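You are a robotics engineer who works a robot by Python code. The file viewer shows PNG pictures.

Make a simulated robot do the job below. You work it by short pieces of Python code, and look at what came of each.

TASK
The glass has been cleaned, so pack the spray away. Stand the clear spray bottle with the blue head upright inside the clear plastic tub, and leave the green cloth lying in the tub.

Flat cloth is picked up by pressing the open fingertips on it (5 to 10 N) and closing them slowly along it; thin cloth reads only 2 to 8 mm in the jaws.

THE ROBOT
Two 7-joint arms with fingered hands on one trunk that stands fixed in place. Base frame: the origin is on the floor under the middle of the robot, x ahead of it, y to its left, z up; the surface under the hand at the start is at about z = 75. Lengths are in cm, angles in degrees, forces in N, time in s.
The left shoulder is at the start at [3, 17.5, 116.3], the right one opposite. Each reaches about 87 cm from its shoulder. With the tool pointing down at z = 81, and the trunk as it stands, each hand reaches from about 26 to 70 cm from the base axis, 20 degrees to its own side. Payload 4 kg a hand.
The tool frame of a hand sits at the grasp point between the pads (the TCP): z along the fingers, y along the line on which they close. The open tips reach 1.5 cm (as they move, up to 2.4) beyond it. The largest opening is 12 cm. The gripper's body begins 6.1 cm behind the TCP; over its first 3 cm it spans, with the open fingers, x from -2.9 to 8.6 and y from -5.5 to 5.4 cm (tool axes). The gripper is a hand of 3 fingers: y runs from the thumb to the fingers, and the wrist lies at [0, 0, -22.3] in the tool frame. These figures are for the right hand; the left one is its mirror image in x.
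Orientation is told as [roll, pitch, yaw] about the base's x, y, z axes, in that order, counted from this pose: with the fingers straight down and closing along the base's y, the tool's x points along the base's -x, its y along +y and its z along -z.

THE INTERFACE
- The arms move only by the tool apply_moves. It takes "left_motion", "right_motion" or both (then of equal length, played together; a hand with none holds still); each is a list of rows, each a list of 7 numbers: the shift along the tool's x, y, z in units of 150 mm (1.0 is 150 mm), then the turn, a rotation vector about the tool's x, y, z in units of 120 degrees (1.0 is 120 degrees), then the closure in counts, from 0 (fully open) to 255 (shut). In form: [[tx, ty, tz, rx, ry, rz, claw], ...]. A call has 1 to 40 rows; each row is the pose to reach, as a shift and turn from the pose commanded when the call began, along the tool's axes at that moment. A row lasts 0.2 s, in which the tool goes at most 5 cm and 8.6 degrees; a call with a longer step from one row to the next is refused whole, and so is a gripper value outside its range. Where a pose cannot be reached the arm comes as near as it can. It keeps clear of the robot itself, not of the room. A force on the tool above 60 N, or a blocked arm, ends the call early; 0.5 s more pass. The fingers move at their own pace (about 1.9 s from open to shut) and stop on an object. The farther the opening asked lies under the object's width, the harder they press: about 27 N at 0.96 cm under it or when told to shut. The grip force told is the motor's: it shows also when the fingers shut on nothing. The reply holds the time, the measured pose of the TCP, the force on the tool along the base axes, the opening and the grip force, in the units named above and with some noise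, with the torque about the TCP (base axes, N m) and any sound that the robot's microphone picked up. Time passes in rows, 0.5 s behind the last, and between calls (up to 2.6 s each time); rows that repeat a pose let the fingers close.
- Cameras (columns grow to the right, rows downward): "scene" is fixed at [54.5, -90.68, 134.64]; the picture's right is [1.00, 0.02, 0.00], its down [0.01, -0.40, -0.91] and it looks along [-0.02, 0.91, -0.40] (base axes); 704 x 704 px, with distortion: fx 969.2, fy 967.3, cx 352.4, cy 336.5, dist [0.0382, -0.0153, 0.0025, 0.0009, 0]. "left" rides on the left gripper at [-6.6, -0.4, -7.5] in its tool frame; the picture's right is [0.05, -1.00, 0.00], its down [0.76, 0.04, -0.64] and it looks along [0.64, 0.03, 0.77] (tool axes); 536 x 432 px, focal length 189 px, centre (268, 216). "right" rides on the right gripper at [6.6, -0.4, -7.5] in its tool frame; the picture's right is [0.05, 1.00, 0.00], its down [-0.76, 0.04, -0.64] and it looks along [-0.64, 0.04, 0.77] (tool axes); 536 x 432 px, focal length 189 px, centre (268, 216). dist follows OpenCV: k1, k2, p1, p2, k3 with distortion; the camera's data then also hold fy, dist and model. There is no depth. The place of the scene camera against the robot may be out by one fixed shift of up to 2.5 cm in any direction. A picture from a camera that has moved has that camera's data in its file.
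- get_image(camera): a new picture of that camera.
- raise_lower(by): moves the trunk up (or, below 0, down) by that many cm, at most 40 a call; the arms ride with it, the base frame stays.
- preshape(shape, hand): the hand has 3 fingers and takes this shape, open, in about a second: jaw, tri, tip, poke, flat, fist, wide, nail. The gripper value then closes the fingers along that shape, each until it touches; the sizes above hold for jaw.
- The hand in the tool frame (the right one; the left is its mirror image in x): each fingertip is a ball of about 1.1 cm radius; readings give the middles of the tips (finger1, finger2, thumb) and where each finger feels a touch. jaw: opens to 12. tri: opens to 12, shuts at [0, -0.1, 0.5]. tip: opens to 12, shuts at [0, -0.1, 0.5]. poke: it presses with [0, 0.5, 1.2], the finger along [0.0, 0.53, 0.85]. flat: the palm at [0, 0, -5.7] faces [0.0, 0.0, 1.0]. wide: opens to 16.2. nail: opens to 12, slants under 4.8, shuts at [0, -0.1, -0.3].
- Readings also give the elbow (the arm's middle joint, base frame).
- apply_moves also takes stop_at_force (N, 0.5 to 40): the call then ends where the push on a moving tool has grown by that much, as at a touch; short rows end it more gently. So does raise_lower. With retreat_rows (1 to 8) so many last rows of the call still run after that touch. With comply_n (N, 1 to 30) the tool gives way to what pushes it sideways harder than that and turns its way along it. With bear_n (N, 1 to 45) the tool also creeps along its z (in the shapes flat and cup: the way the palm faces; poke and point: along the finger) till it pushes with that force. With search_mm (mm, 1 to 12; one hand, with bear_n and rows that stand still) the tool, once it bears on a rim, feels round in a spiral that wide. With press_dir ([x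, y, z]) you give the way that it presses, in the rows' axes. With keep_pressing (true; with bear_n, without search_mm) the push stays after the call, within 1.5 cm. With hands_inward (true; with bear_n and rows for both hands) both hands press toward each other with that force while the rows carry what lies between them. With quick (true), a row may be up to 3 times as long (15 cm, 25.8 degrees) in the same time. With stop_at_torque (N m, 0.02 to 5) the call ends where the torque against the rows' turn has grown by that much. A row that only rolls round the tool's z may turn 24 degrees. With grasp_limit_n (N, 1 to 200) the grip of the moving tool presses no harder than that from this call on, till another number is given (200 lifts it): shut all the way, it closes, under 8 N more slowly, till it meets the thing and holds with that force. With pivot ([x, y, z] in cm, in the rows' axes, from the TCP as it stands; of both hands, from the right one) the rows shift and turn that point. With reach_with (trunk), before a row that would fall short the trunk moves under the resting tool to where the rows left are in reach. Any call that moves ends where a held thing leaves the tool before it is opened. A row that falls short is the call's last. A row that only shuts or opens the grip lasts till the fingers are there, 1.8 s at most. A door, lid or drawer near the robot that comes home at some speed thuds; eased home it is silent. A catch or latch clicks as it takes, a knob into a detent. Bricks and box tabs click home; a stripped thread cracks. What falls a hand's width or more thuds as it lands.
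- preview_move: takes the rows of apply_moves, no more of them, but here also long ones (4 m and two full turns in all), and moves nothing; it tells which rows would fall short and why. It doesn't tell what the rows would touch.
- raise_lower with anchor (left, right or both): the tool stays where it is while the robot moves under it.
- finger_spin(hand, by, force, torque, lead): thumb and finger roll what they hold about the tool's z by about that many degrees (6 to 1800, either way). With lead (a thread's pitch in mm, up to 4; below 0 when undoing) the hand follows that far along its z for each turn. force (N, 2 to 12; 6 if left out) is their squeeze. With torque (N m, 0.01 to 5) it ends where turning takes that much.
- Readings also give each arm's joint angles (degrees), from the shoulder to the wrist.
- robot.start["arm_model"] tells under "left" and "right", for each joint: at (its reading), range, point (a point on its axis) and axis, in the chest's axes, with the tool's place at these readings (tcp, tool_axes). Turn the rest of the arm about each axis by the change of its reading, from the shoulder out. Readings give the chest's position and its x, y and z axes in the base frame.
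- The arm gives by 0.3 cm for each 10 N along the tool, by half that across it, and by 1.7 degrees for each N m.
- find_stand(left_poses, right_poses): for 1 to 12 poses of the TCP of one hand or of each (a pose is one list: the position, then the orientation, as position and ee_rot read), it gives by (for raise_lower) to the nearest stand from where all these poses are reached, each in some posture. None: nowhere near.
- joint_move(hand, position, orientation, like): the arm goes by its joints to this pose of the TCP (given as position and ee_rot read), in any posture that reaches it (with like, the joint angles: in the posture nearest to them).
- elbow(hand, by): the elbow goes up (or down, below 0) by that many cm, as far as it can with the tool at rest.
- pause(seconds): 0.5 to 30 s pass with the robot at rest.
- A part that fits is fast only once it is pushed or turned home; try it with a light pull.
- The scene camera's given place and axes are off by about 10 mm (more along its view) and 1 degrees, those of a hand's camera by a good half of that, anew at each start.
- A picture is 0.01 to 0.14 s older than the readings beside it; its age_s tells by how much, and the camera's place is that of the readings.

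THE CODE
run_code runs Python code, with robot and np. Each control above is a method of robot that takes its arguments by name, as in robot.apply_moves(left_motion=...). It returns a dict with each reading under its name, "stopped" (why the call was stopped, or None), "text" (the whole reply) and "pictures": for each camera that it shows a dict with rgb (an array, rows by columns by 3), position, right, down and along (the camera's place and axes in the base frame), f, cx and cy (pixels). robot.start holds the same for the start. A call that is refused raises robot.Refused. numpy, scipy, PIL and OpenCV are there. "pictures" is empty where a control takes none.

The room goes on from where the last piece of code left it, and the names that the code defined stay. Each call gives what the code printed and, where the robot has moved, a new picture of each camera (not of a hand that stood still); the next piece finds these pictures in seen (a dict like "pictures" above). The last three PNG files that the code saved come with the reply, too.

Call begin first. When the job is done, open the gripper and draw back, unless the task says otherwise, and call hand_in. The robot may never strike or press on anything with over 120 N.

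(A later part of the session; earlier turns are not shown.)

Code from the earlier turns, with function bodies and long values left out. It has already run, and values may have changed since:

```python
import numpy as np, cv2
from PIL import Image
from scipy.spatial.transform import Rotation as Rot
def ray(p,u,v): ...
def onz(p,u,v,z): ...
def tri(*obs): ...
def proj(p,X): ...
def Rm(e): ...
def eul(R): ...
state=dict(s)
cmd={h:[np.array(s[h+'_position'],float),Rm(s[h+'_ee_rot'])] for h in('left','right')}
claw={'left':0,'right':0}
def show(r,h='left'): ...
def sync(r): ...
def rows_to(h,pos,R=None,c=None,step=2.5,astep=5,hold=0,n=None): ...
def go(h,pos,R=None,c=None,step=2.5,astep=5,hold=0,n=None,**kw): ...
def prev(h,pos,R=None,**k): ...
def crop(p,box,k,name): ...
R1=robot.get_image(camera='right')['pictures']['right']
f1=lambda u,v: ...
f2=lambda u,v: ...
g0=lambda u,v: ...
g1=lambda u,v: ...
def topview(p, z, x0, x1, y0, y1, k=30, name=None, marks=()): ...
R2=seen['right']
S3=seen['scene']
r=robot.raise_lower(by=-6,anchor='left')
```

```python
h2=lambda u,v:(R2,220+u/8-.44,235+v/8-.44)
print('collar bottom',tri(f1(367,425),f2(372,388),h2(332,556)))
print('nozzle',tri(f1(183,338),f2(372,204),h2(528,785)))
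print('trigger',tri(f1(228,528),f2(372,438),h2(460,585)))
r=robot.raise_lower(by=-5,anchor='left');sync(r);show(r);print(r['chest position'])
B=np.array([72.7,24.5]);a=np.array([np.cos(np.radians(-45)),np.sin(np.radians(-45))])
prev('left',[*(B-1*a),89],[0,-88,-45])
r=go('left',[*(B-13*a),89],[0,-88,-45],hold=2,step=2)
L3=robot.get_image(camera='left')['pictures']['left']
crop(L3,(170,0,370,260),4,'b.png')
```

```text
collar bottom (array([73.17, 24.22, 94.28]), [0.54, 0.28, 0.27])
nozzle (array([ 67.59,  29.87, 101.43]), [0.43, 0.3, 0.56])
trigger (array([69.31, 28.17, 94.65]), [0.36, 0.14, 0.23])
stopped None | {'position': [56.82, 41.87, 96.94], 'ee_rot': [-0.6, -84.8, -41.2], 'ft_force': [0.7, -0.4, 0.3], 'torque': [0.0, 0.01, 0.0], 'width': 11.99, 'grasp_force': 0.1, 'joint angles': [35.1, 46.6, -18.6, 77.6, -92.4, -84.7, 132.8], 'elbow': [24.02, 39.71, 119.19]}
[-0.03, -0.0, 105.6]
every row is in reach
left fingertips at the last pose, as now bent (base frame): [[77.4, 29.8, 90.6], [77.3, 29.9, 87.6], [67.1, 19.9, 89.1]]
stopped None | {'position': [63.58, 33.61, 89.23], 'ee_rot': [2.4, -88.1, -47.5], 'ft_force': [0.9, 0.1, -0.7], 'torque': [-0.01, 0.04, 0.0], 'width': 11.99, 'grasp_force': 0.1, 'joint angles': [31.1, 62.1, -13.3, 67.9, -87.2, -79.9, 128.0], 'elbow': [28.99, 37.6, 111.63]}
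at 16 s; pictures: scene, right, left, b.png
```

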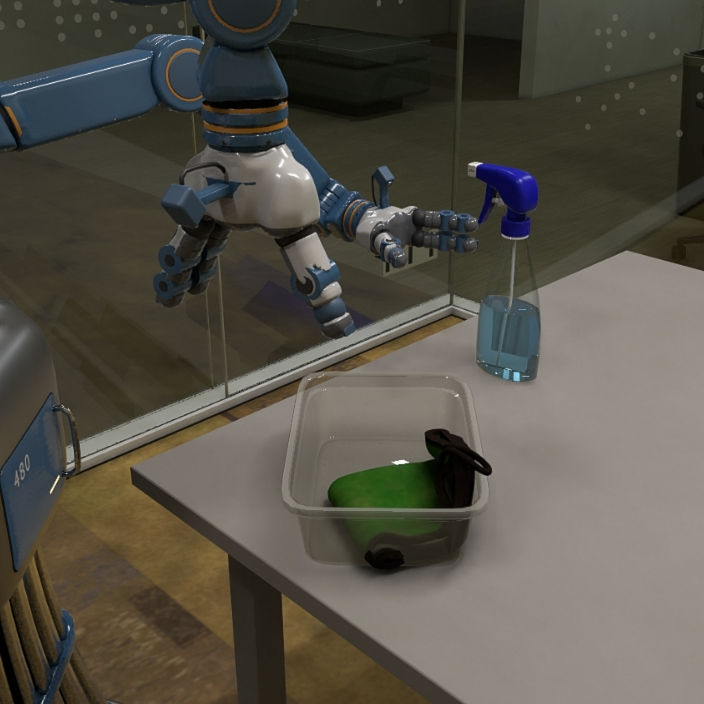

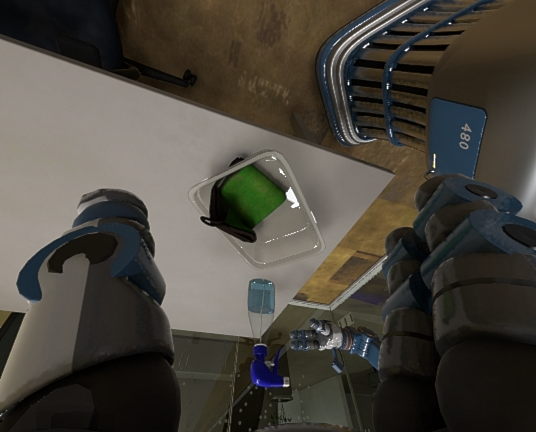

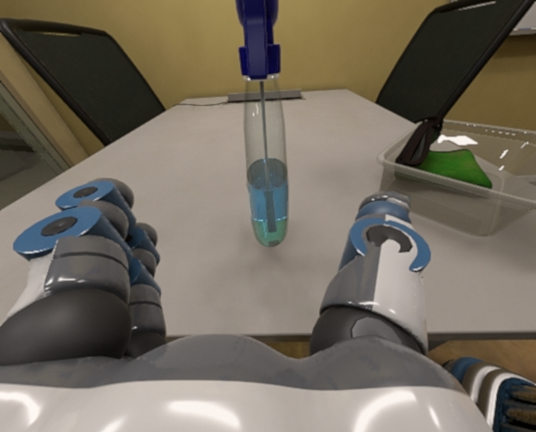

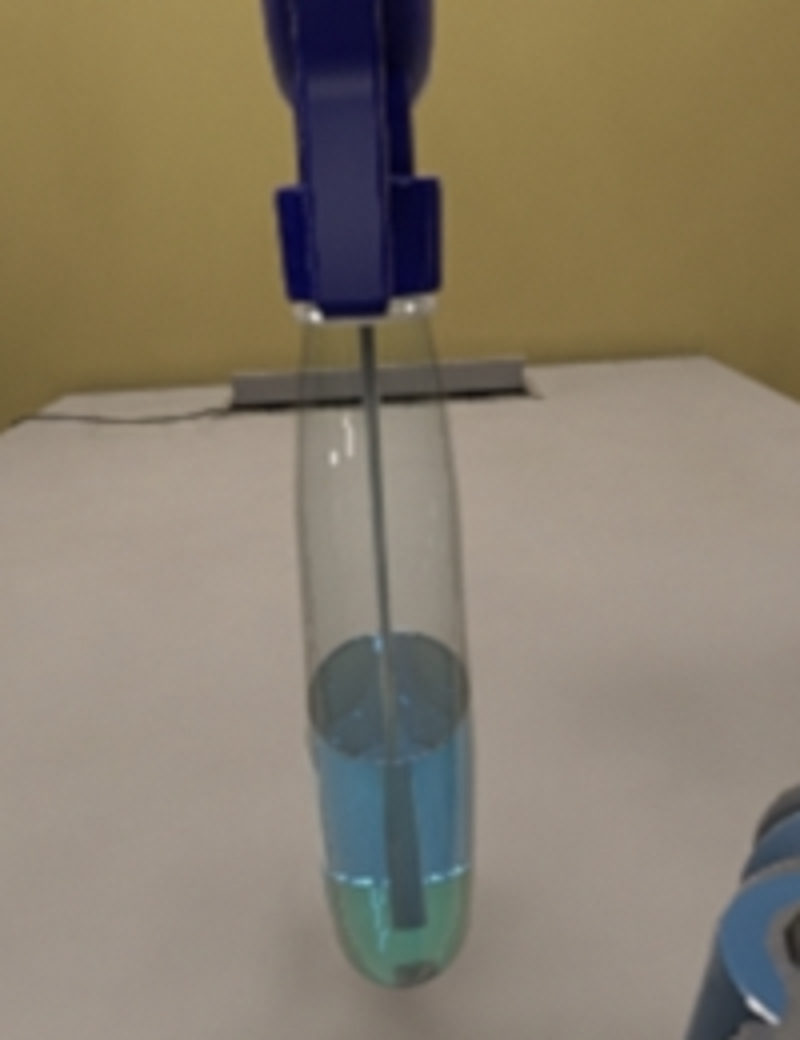

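```python
f3=lambda u,v:(L3,170+u/4-.375,v/4-.375)
print('collar bottom',tri(f1(367,425),f2(372,388),f3(366,305)))
print('trigger',tri(f1(228,528),f2(372,438),f3(352,316)))
P,Rl=cmd['left']
def onplane(obs,pt,n):
    o,d=ray(*obs);return o+d*((pt-o)@n)/(d@n)
n=np.array([*a,0]);pt=np.array([*B,0])
for nm,uv in dict(l1=(297,480),r1=(458,480),l2=(308,700),r2=(470,700),l3=(325,880),r3=(472,880),cl=(283,250),cr=(441,245)).items():
    X=onplane(f3(*uv),pt,n);print(nm,X.round(1),'tool',(Rl.T@(X-P)).round(2))
im=L3['rgb'].copy()
for t in state['left_fingertips']:
    uv=proj(L3,P+Rl@np.array(t));print(uv);cv2.circle(im,tuple(int(x) for x in uv),3,(255,0,0),-1)
Image.fromarray(im).resize((1072,864)).save('a.png')
def path_rows(h,wps,step=2.5,astep=5):
    p0,R0_=cmd[h];rows=[];pp,RR=p0,R0_
    for pos,e in wps:
        pos=np.array(pos,float);R=Rm(e);rv=Rot.from_matrix(RR.T@R).as_rotvec()
        n=int(max(1,np.ceil(np.linalg.norm(pos-pp)/step),np.ceil(np.degrees(np.linalg.norm(rv))/astep)))
        for i in range(1,n+1):
            q=pp+(pos-pp)*i/n;Q=RR@Rot.from_rotvec(rv*i/n).as_matrix()
            rows.append([float(x) for x in [*(R0_.T@(q-p0)/15),*(Rot.from_matrix(R0_.T@Q).as_rotvec(degrees=True)/120),claw[h]]])
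        pp,RR=pos,R
    return rows
for yaw in(0,-10,-20):
    d=np.array([np.cos(np.radians(yaw)),np.sin(np.radians(yaw))]);p=np.array([54.8,1.3])-d
    rows=path_rows('left',[([72,25.2,89],[0,-88,-45]),([72,25.2,102],[0,-88,-45]),([*p,102],[0,-88,yaw]),([*p,89],[0,-88,yaw]),([*(p-7*d),89.5],[0,-88,yaw])],step=4,astep=8)
    print(yaw,len(rows),robot.preview_move(left_motion=rows)['text'])
```

```text
collar bottom (array([73.01, 24.36, 94.23]), [0.43, 0.38, 0.14])
trigger (array([69.27, 28.21, 94.55]), [0.29, 0.23, 0.11])
l1 [74.3 26.1 90.8] tool [-2.04  2.24 12.83]
r1 [71.5 23.3 90.6] tool [-1.82 -1.7  12.84]
l2 [74.6 26.4 84.8] tool [ 4.    2.76 13.03]
r2 [71.2 23.  84.5] tool [ 4.26 -2.07 13.04]
l3 [74.9 26.7 77.5] tool [11.33  3.1  13.27]
r3 [71.1 22.9 77.2] tool [11.62 -2.23 13.29]
cl [74.  25.8 95.2] tool [-6.41  1.92 12.68]
cr [71.7 23.5 95.1] tool [-6.31 -1.35 12.69]
[126.24095057 197.71191951]
[151.77459499 238.86045709]
[403.90314586 211.1371862 ]
0 21 every row is in reach
left fingertips at the last pose, as now bent (base frame): [[47.3, 8.5, 90.8], [47.2, 8.5, 87.8], [47.0, -5.8, 89.3]]
-10 21 every row is in reach
left fingertips at the last pose, as now bent (base frame): [[48.6, 9.7, 90.8], [48.5, 9.7, 87.8], [45.8, -4.4, 89.3]]
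-20 21 every row is in reach
left fingertips at the last pose, as now bent (base frame): [[50.1, 10.6, 90.8], [50.0, 10.6, 87.8], [45.0, -2.7, 89.3]]
at 16 s; pictures: scene, a.png
```

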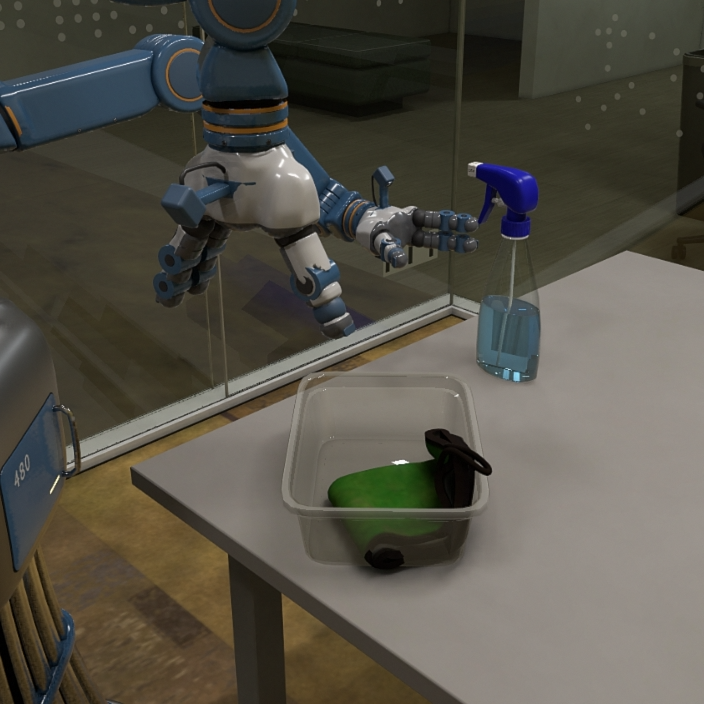

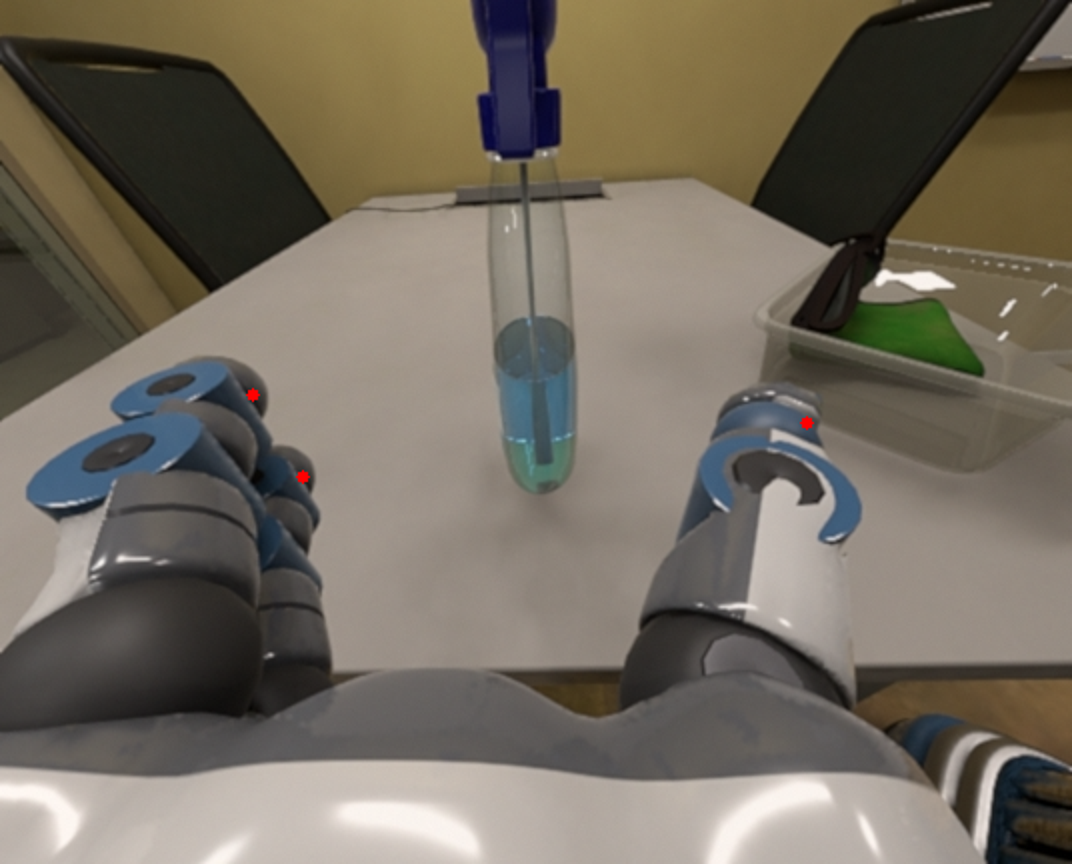

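```python
yv=np.array([-a[1],a[0]])
B=np.array([72.85,24.4])-0.4*yv
r=go('left',[*(B-4*a),89],[0,-88,-45],hold=2,step=1.5,stop_at_force=5)
L4=robot.get_image(camera='left')['pictures']['left']
Image.fromarray(L4['rgb']).resize((1072,864),Image.BICUBIC).save('a.png')
S4=robot.get_image(camera='scene')['pictures']['scene']
crop(S4,(380,140,580,390),4,'b.png')
```

```text
stopped None | {'position': [69.73, 26.94, 88.85], 'ee_rot': [2.1, -88.2, -47.2], 'ft_force': [-0.6, -0.1, -0.8], 'torque': [-0.02, -0.01, 0.01], 'width': 11.99, 'grasp_force': 0.1, 'joint angles': [24.5, 67.9, -10.9, 60.0, -83.9, -71.9, 131.0], 'elbow': [32.09, 33.84, 109.39]}
at 20 s; pictures: scene, left, a.png, b.png
```

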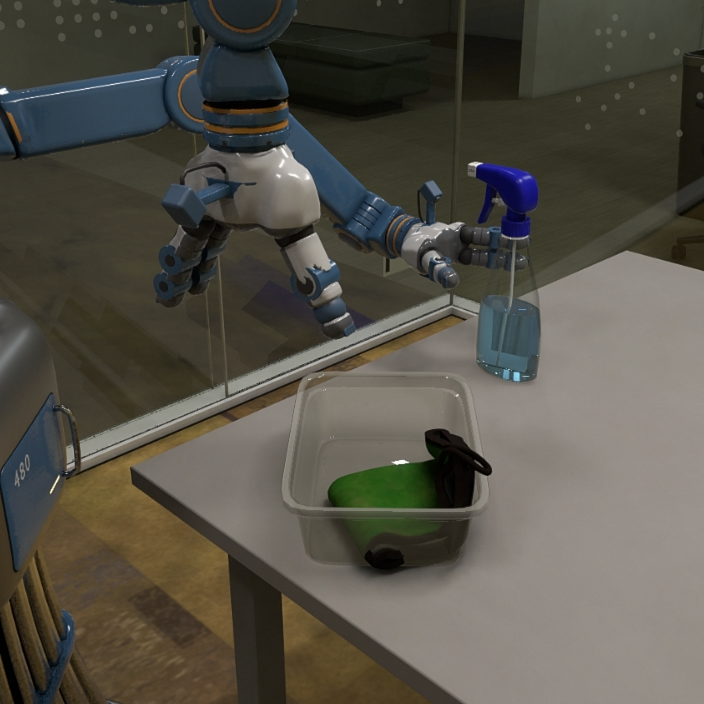

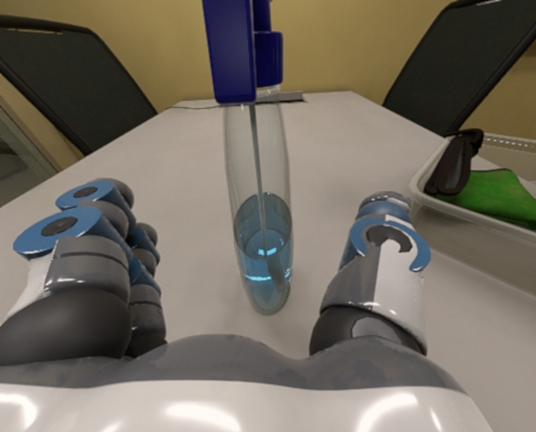

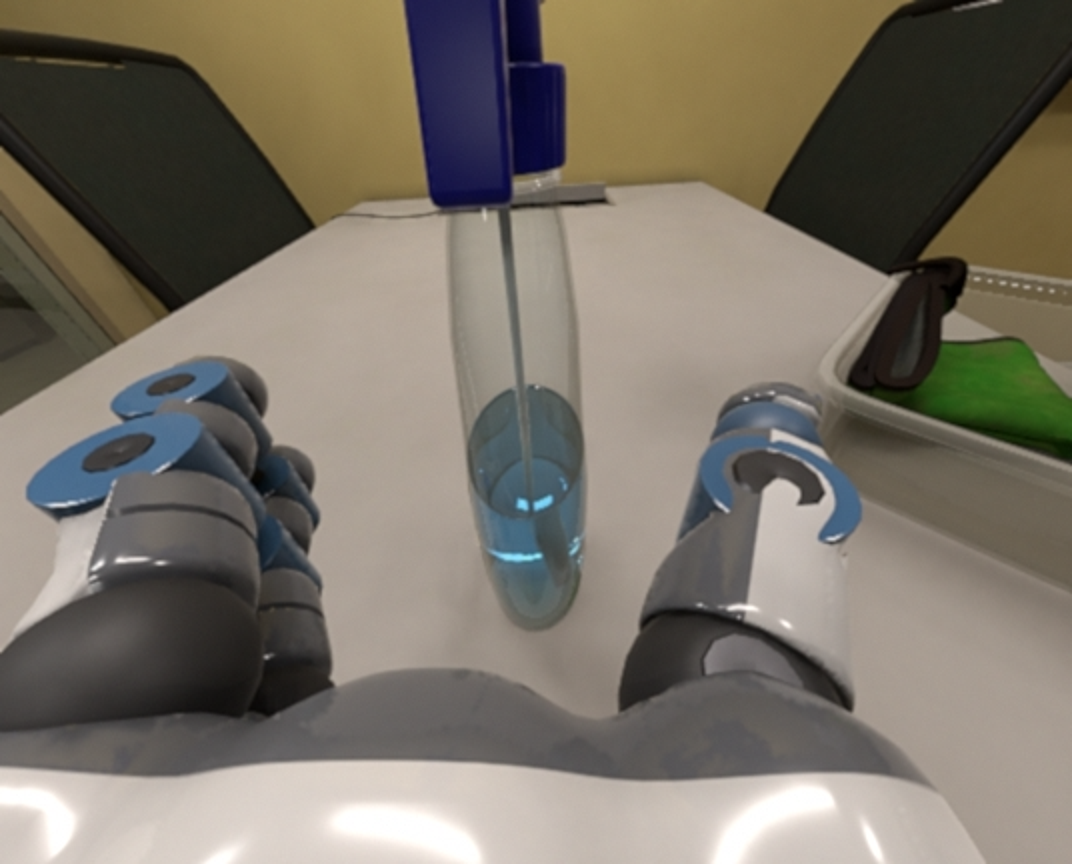

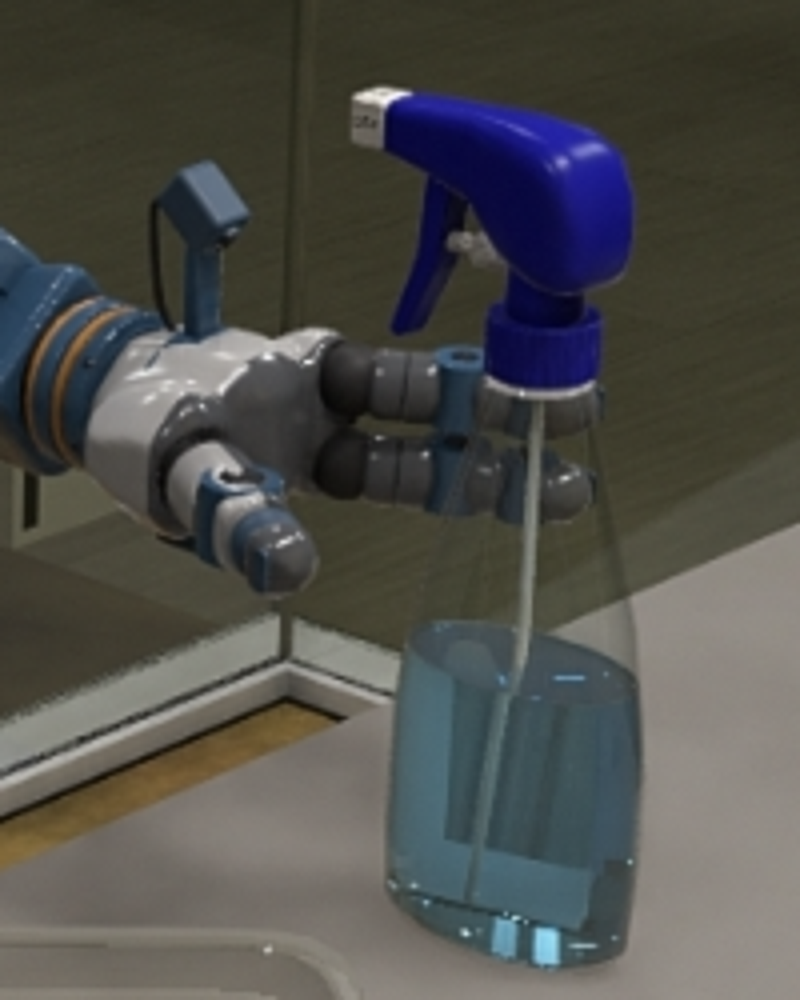

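```python
f4=lambda u,v:(L4,u/2-.25,v/2-.25)
print('trigger',tri(f2(372,438),f3(352,316),f4(471,207)), 'collar',tri(f2(372,388),f3(366,305),f4(503,185),f1(367,425)))
r=go('left',[*(B-1.1*a),89],[0,-88,-45],hold=1,step=1,stop_at_force=4)
r=go('left',[*(B-1.1*a),89],[0,-88,-45],c=110,hold=4)
print(r['left_fingertips'])
L5=robot.get_image(camera='left')['pictures']['left']
Image.fromarray(L5['rgb']).resize((1072,864),Image.BICUBIC).save('a.png')
S5=robot.get_image(camera='scene')['pictures']['scene']
crop(S5,(400,140,600,390),4,'b.png')
R5=robot.get_image(camera='right')['pictures']['right']
crop(R5,(220,270,340,400),7,'c.png')
```

```text
trigger (array([69.8 , 27.89, 94.51]), [0.04, 0.03, 0.05]) collar (array([73.09, 24.34, 94.16]), [0.39, 0.09, 0.14, 0.44])
stopped None | {'position': [71.84, 24.92, 88.82], 'ee_rot': [1.7, -88.1, -46.7], 'ft_force': [-0.6, -1.1, -0.3], 'torque': [0.0, -0.01, -0.02], 'width': 11.99, 'grasp_force': 0.0, 'joint angles': [22.5, 70.5, -10.4, 55.6, -83.2, -69.4, 133.0], 'elbow': [32.94, 32.21, 108.26]}
stopped None | {'position': [71.77, 24.81, 89.0], 'ee_rot': [-8.2, -87.7, -36.6], 'ft_force': [-0.5, -0.2, 1.2], 'torque': [-0.03, -0.02, 0.01], 'width': 6.6, 'grasp_force': 0.1, 'joint angles': [22.2, 69.8, -10.5, 56.6, -83.3, -69.1, 133.3], 'elbow': [32.83, 32.54, 108.93]}
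[[-1.4, 4.41, 0.55], [1.51, 4.44, 0.45], [0.02, -4.45, 0.43]]
at 23 s; pictures: scene, left, a.png, b.png, c.png
```

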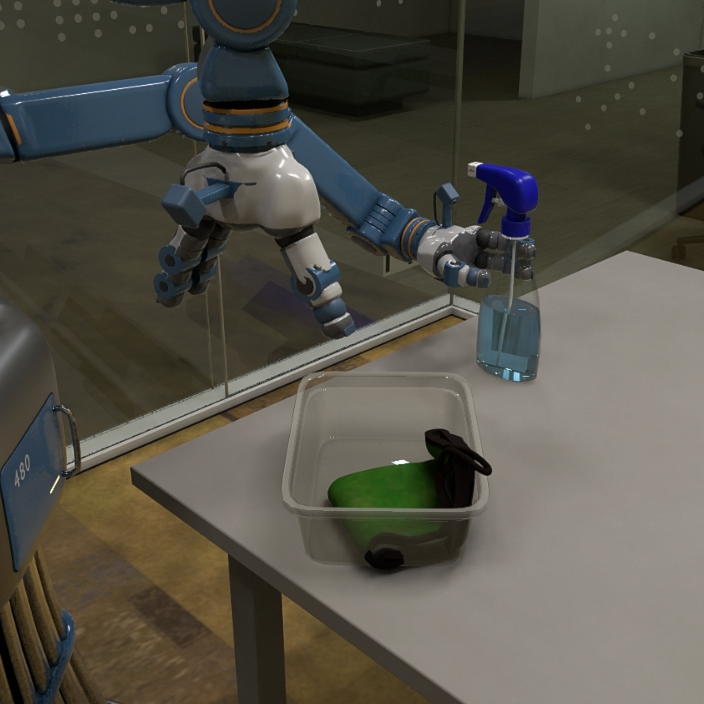

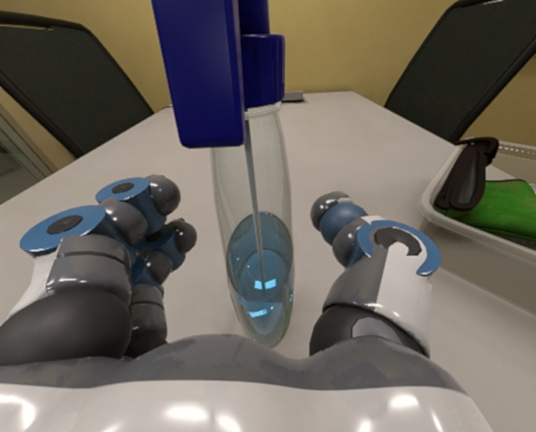

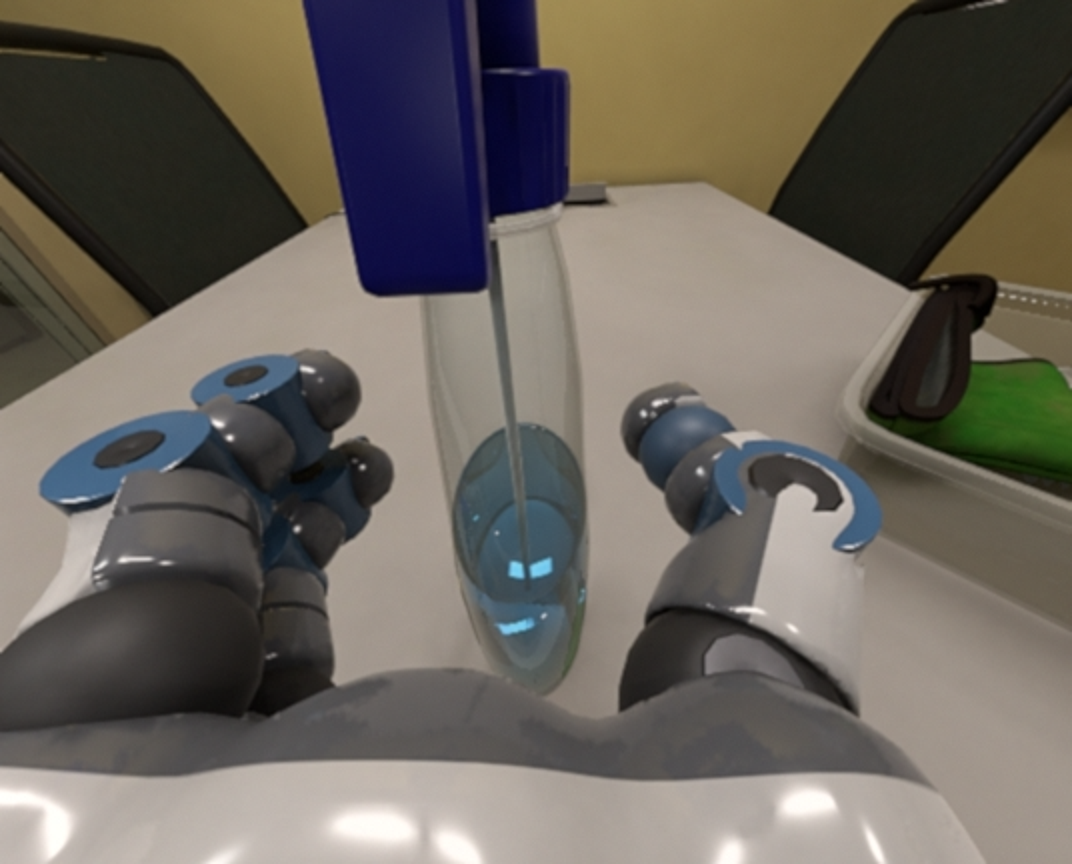

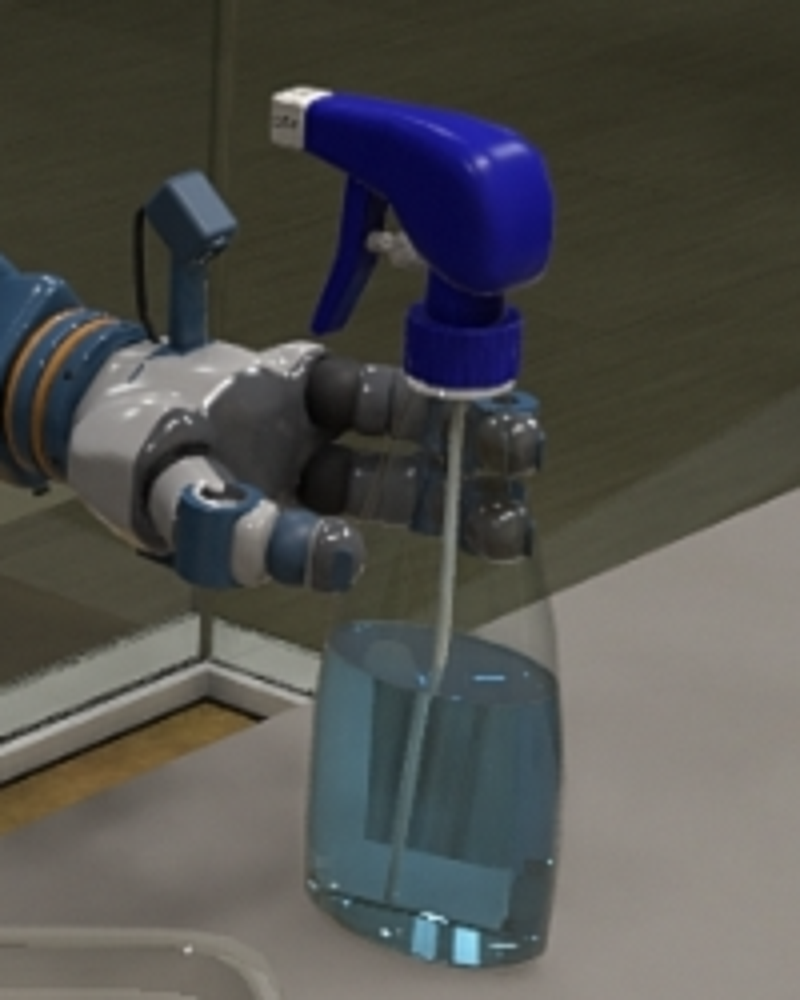

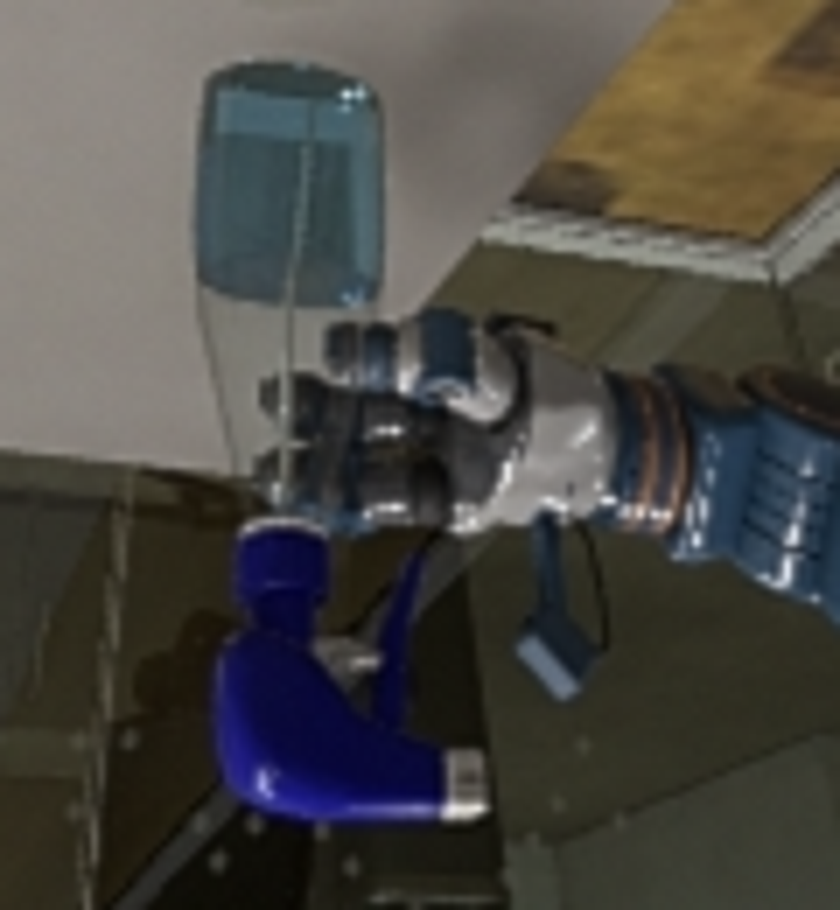

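```python
G=np.array([*(B-0.05*a),89])
r=go('left',G,[0,-88,-45],hold=1,step=0.6,stop_at_force=4)
rows=[[0,0,0,0,0,0,c] for c in (125,140,150,160,170,180,190,205,255,255,255,255)]
r=robot.apply_moves(left_motion=rows,grasp_limit_n=18);sync(r);claw['left']=255
print(r['text'])
S6=robot.get_image(camera='scene')['pictures']['scene']
crop(S6,(400,140,600,390),4,'b.png')
```

```text
stopped None | {'position': [72.19, 24.31, 89.3], 'ee_rot': [0.3, -88.1, -45.2], 'ft_force': [-0.6, -0.5, 0.1], 'torque': [0.03, 0.01, 0.0], 'width': 6.81, 'grasp_force': 0.1, 'joint angles': [21.8, 70.8, -10.3, 54.8, -83.1, -68.6, 133.8], 'elbow': [32.68, 31.84, 108.5]}
clock: 28.1
left_position: [72.16, 24.32, 89.32]
left_ee_rot: [2.0, -88.0, -47.0]
left_ft_force: [-0.6, -1.0, -0.1]
left_mean force: [-0.14, -0.21, 0.27]
left_torque: [0.0, -0.03, 0.0]
left_width: 3.75
left_grasp_force: 17.9
left_shape: jaw
left_fingertips: [[-1.51, 2.68, 0.42], [1.43, 3.01, 0.41], [0.03, -2.74, 0.23]]
left_touch: [[-1.47, 1.9, 0.52], [1.55, 2.23, 0.49], [0.07, -1.91, 0.42]]
left_joint angles: [21.8, 70.7, -10.3, 54.8, -83.1, -68.6, 133.7]
left_elbow: [32.68, 31.84, 108.5]
right_position: [46.12, -23.68, 104.78]
right_ee_rot: [0.0, 0.1, 59.8]
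right_ft_force: [0.4, -0.2, 0.8]
right_mean force: [-0.12, 0.04, 0.16]
right_torque: [-0.01, 0.0, 0.03]
right_width: 11.99
right_grasp_force: 0.0
right_shape: jaw
right_fingertips: [[1.47, 7.0, 0.45], [-1.56, 6.98, 0.51], [0.05, -7.2, 0.3]]
right_joint angles: [7.0, 17.8, 11.5, 94.7, -25.0, 71.1, -137.0]
right_elbow: [16.67, -28.73, 134.12]
left joints allow a turn about the tool's z of: [310.0, -30.0]
trunk travel left (down, up): [-11.5, 42.5]
chest position: [-0.04, -0.0, 105.59]
chest axes: [[1.0, 0.0, -0.0003], [0.0, 1.0, 0.0], [0.0003, 0.0, 1.0]]
at 28 s; pictures: scene, left, b.png
```

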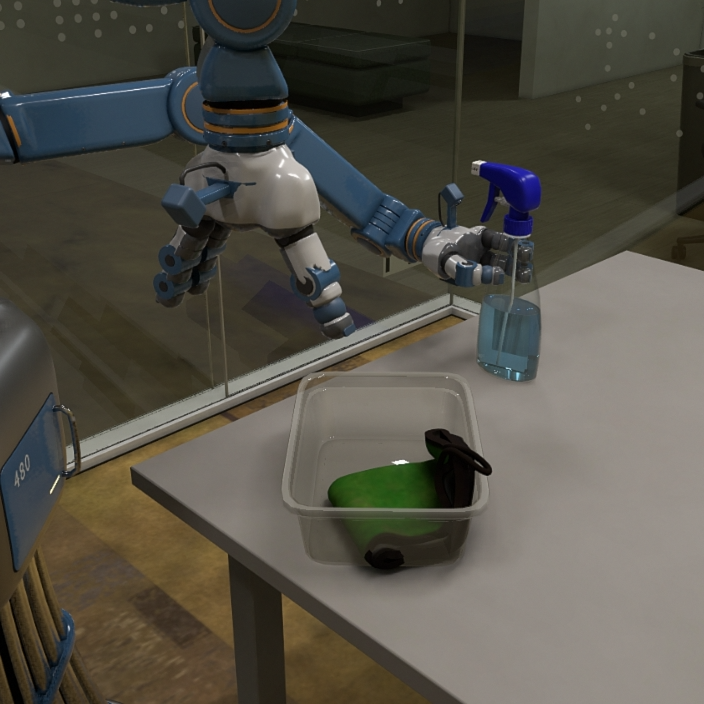

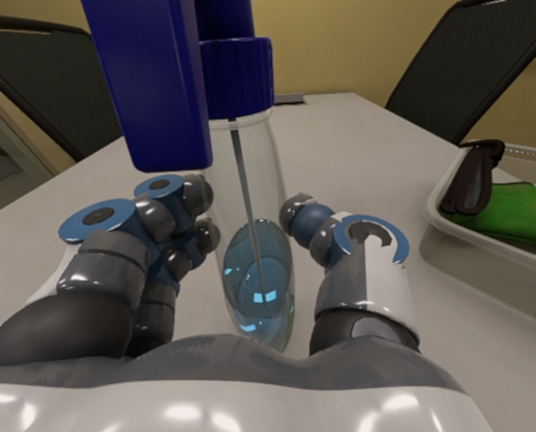

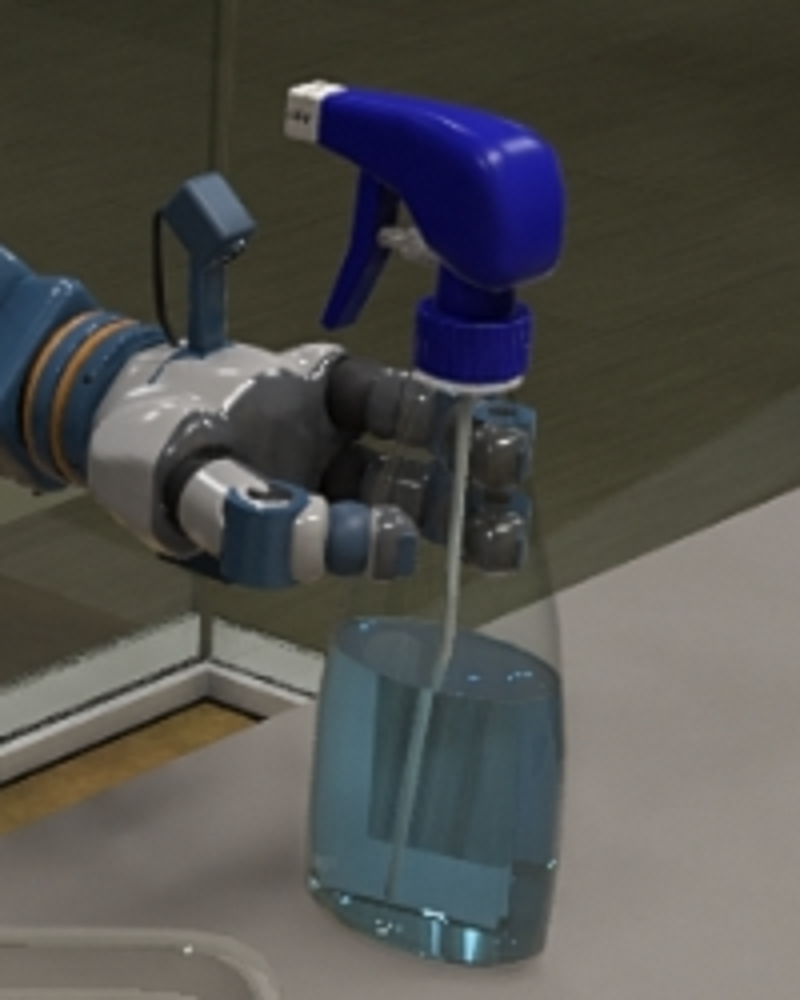

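```python
Gp=cmd['left'][0].copy();print(Gp)
r=go('left',Gp+[0,0,4],[0,-88,-45],step=0.7,hold=4)
print(r['left_mean force'],r['left_touch'])
S7=robot.get_image(camera='scene')['pictures']['scene']
crop(S7,(400,110,600,390),4,'b.png')
```

```text
[72.16 24.32 89.32]
stopped None | {'position': [72.44, 24.24, 93.23], 'ee_rot': [0.1, -88.0, -45.2], 'ft_force': [0.1, -0.3, -3.7], 'torque': [0.02, 0.03, 0.01], 'width': 3.7, 'grasp_force': 18.3, 'joint angles': [20.1, 65.2, -10.6, 58.9, -83.5, -67.8, 135.4], 'elbow': [32.9, 32.05, 111.54]}
[-0.38, -0.06, -3.87] [[-1.41, 1.93, 0.53], [1.69, 2.12, 0.58], [0.17, -1.86, 0.42]]
at 30 s; pictures: scene, left, b.png
```

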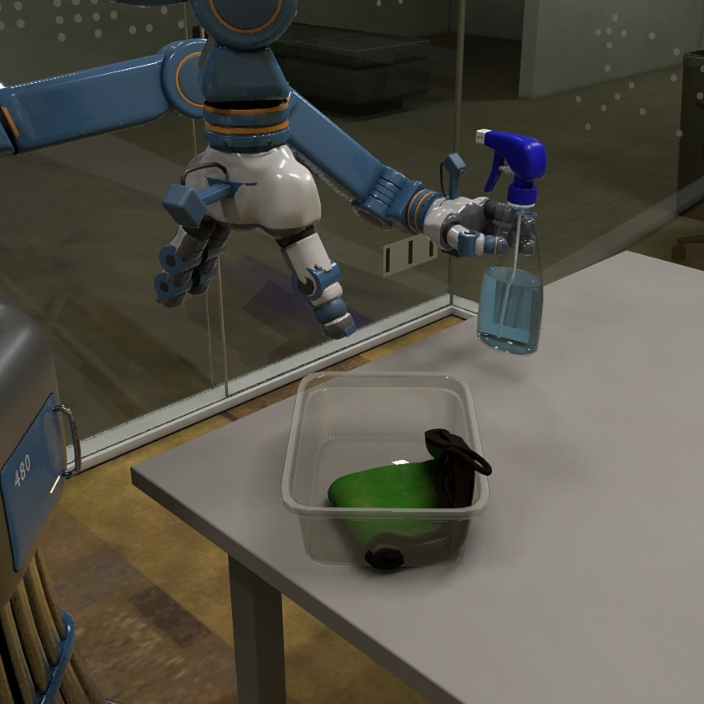

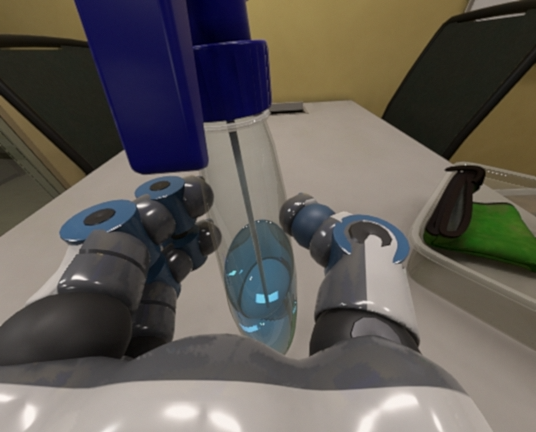

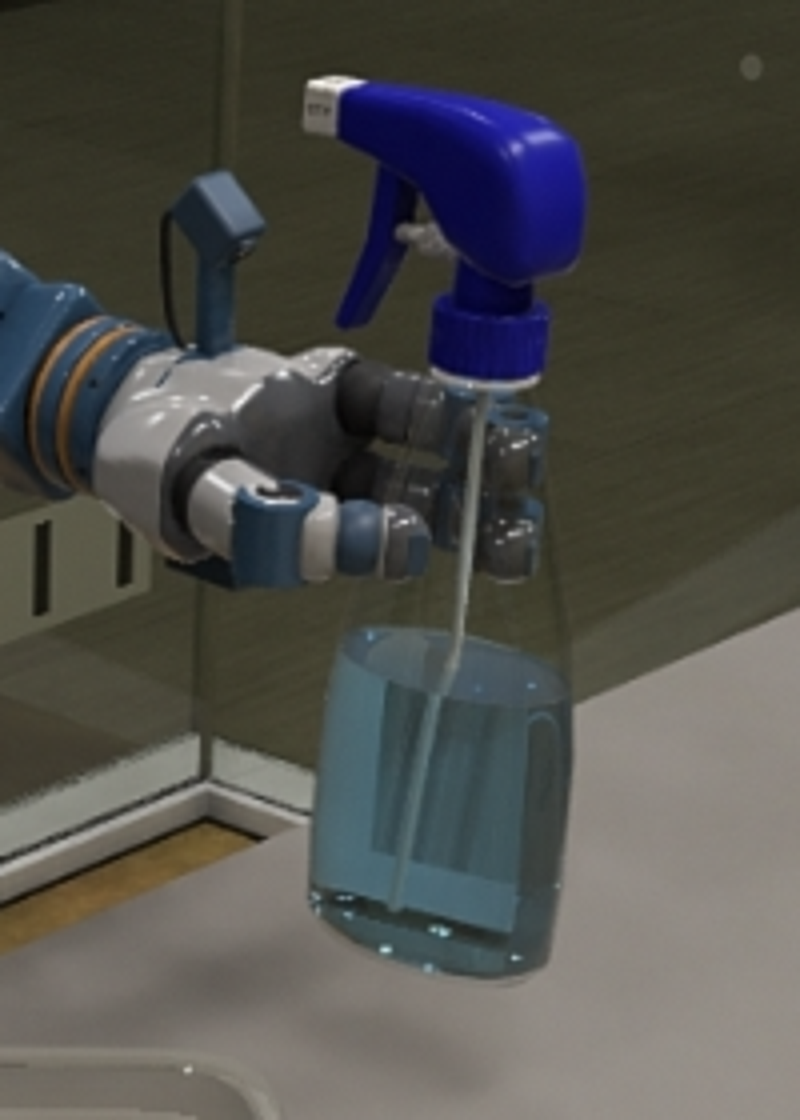

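```python
r=go('left',[72.2,24.3,102.5],[0,-88,-45],step=1.2,hold=1)
yaw=-8
d=np.array([np.cos(np.radians(yaw)),np.sin(np.radians(yaw))]);T=np.array([54.8,1.3])
Rp=Rot.from_rotvec(np.radians(2.8)*np.array([*d,0])).as_matrix()@Rm([0,-88,yaw])
pp=np.array([*(T-0.5*d),102.5])
r=prev('left',pp,Rp,step=1.2,astep=2)
if 'every row is in reach' in r['text']:
    r=go('left',pp,Rp,step=1.0,astep=2,hold=4)
    print(r['left_mean force'],r['left_touch'])
S8=robot.get_image(camera='scene')['pictures']['scene']
R8=robot.get_image(camera='right')['pictures']['right']
L8=robot.get_image(camera='left')['pictures']['left']
crop(R8,(170,130,430,420),4,'a.png')
```

```text
stopped None | {'position': [72.24, 24.42, 102.47], 'ee_rot': [-0.3, -87.9, -44.6], 'ft_force': [-0.5, 0.3, -4.8], 'torque': [0.04, 0.03, -0.02], 'width': 3.67, 'grasp_force': 18.1, 'joint angles': [16.4, 54.2, -11.7, 64.5, -85.5, -66.0, 141.6], 'elbow': [30.48, 31.62, 118.32]}
every row is in reach
left fingertips at the last pose, as now bent (base frame): [[55.0, 3.8, 104.0], [54.9, 4.2, 101.0], [54.0, -1.5, 102.3]]
stopped None | {'position': [53.99, 1.33, 102.49], 'ee_rot': [52.5, -86.8, -60.6], 'ft_force': [-0.1, 0.1, -3.5], 'torque': [-0.02, -0.01, -0.02], 'width': 3.69, 'grasp_force': 18.0, 'joint angles': [-19.6, 38.8, 2.2, 133.9, 14.6, -78.6, 64.3], 'elbow': [25.14, 18.25, 130.47]}
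[0.25, -0.03, -3.97] [[-1.37, 1.78, 0.52], [1.58, 2.14, 0.68], [0.09, -2.01, 0.4]]
at 39 s; pictures: scene, left, a.png
```

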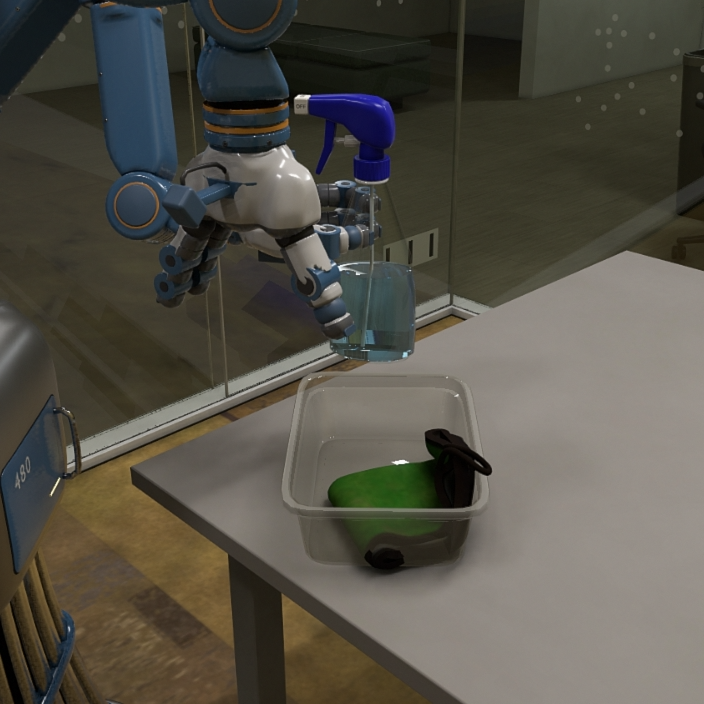

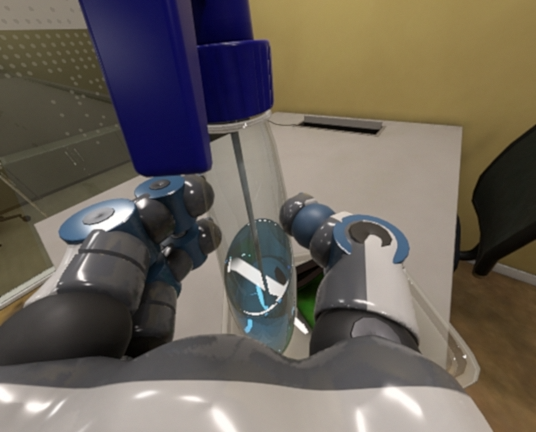

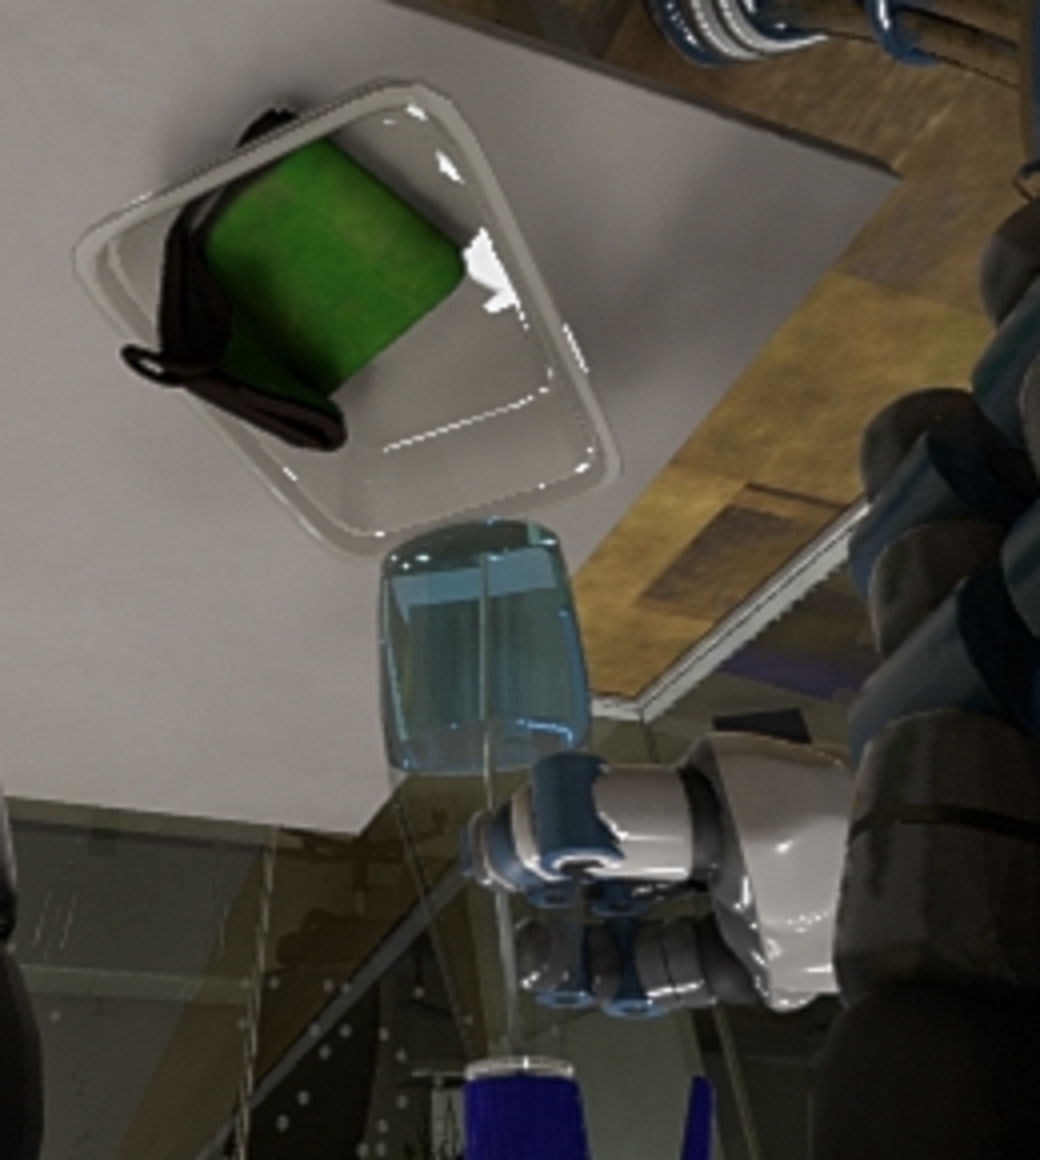

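```python
pp=np.array([54.5,1.4,93.5])
r=go('left',pp,Rp,step=0.8,hold=3,stop_at_force=3)
print(r.get('left_mean force'),r['left_touch'])
S9=robot.get_image(camera='scene')['pictures']['scene']
R9=robot.get_image(camera='right')['pictures']['right']
L9=robot.get_image(camera='left')['pictures']['left']
def overlay(p,box,k,name,segs):
    im=np.array(Image.fromarray(p['rgb']).crop(box).resize(((box[2]-box[0])*k,(box[3]-box[1])*k),Image.BICUBIC))
    for A_,B_ in segs:
        u=((proj(p,A_)-box[:2]+.5)*k).astype(int);v=((proj(p,B_)-box[:2]+.5)*k).astype(int)
        cv2.line(im,tuple(map(int,u)),tuple(map(int,v)),(255,0,0),1)
    Image.fromarray(im).save(name)
c=cmd['left'][0]+np.array([*d,0])*0.5
seg=[([c[0],c[1],76],[c[0],c[1],106])]
overlay(R9,(170,130,430,420),4,'a.png',seg)
overlay(L9,(130,0,430,380),3,'b.png',[([c[0],c[1],76],[c[0],c[1],102])])
overlay(S9,(250,150,520,590),2,'c.png',seg)
```

```text
stopped None | {'position': [54.8, 1.52, 93.3], 'ee_rot': [57.3, -86.4, -65.3], 'ft_force': [0.8, -0.3, -4.2], 'torque': [0.01, 0.05, 0.01], 'width': 3.71, 'grasp_force': 18.3, 'joint angles': [-15.9, 55.5, -0.2, 128.9, 9.0, -89.9, 68.0], 'elbow': [30.98, 15.52, 122.97]}
[0.32, 0.03, -3.84] [[-1.36, 1.78, 0.52], [1.6, 2.04, 0.61], [0.09, -1.92, 0.44]]
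at 43 s; pictures: scene, left, a.png, b.png, c.png
```

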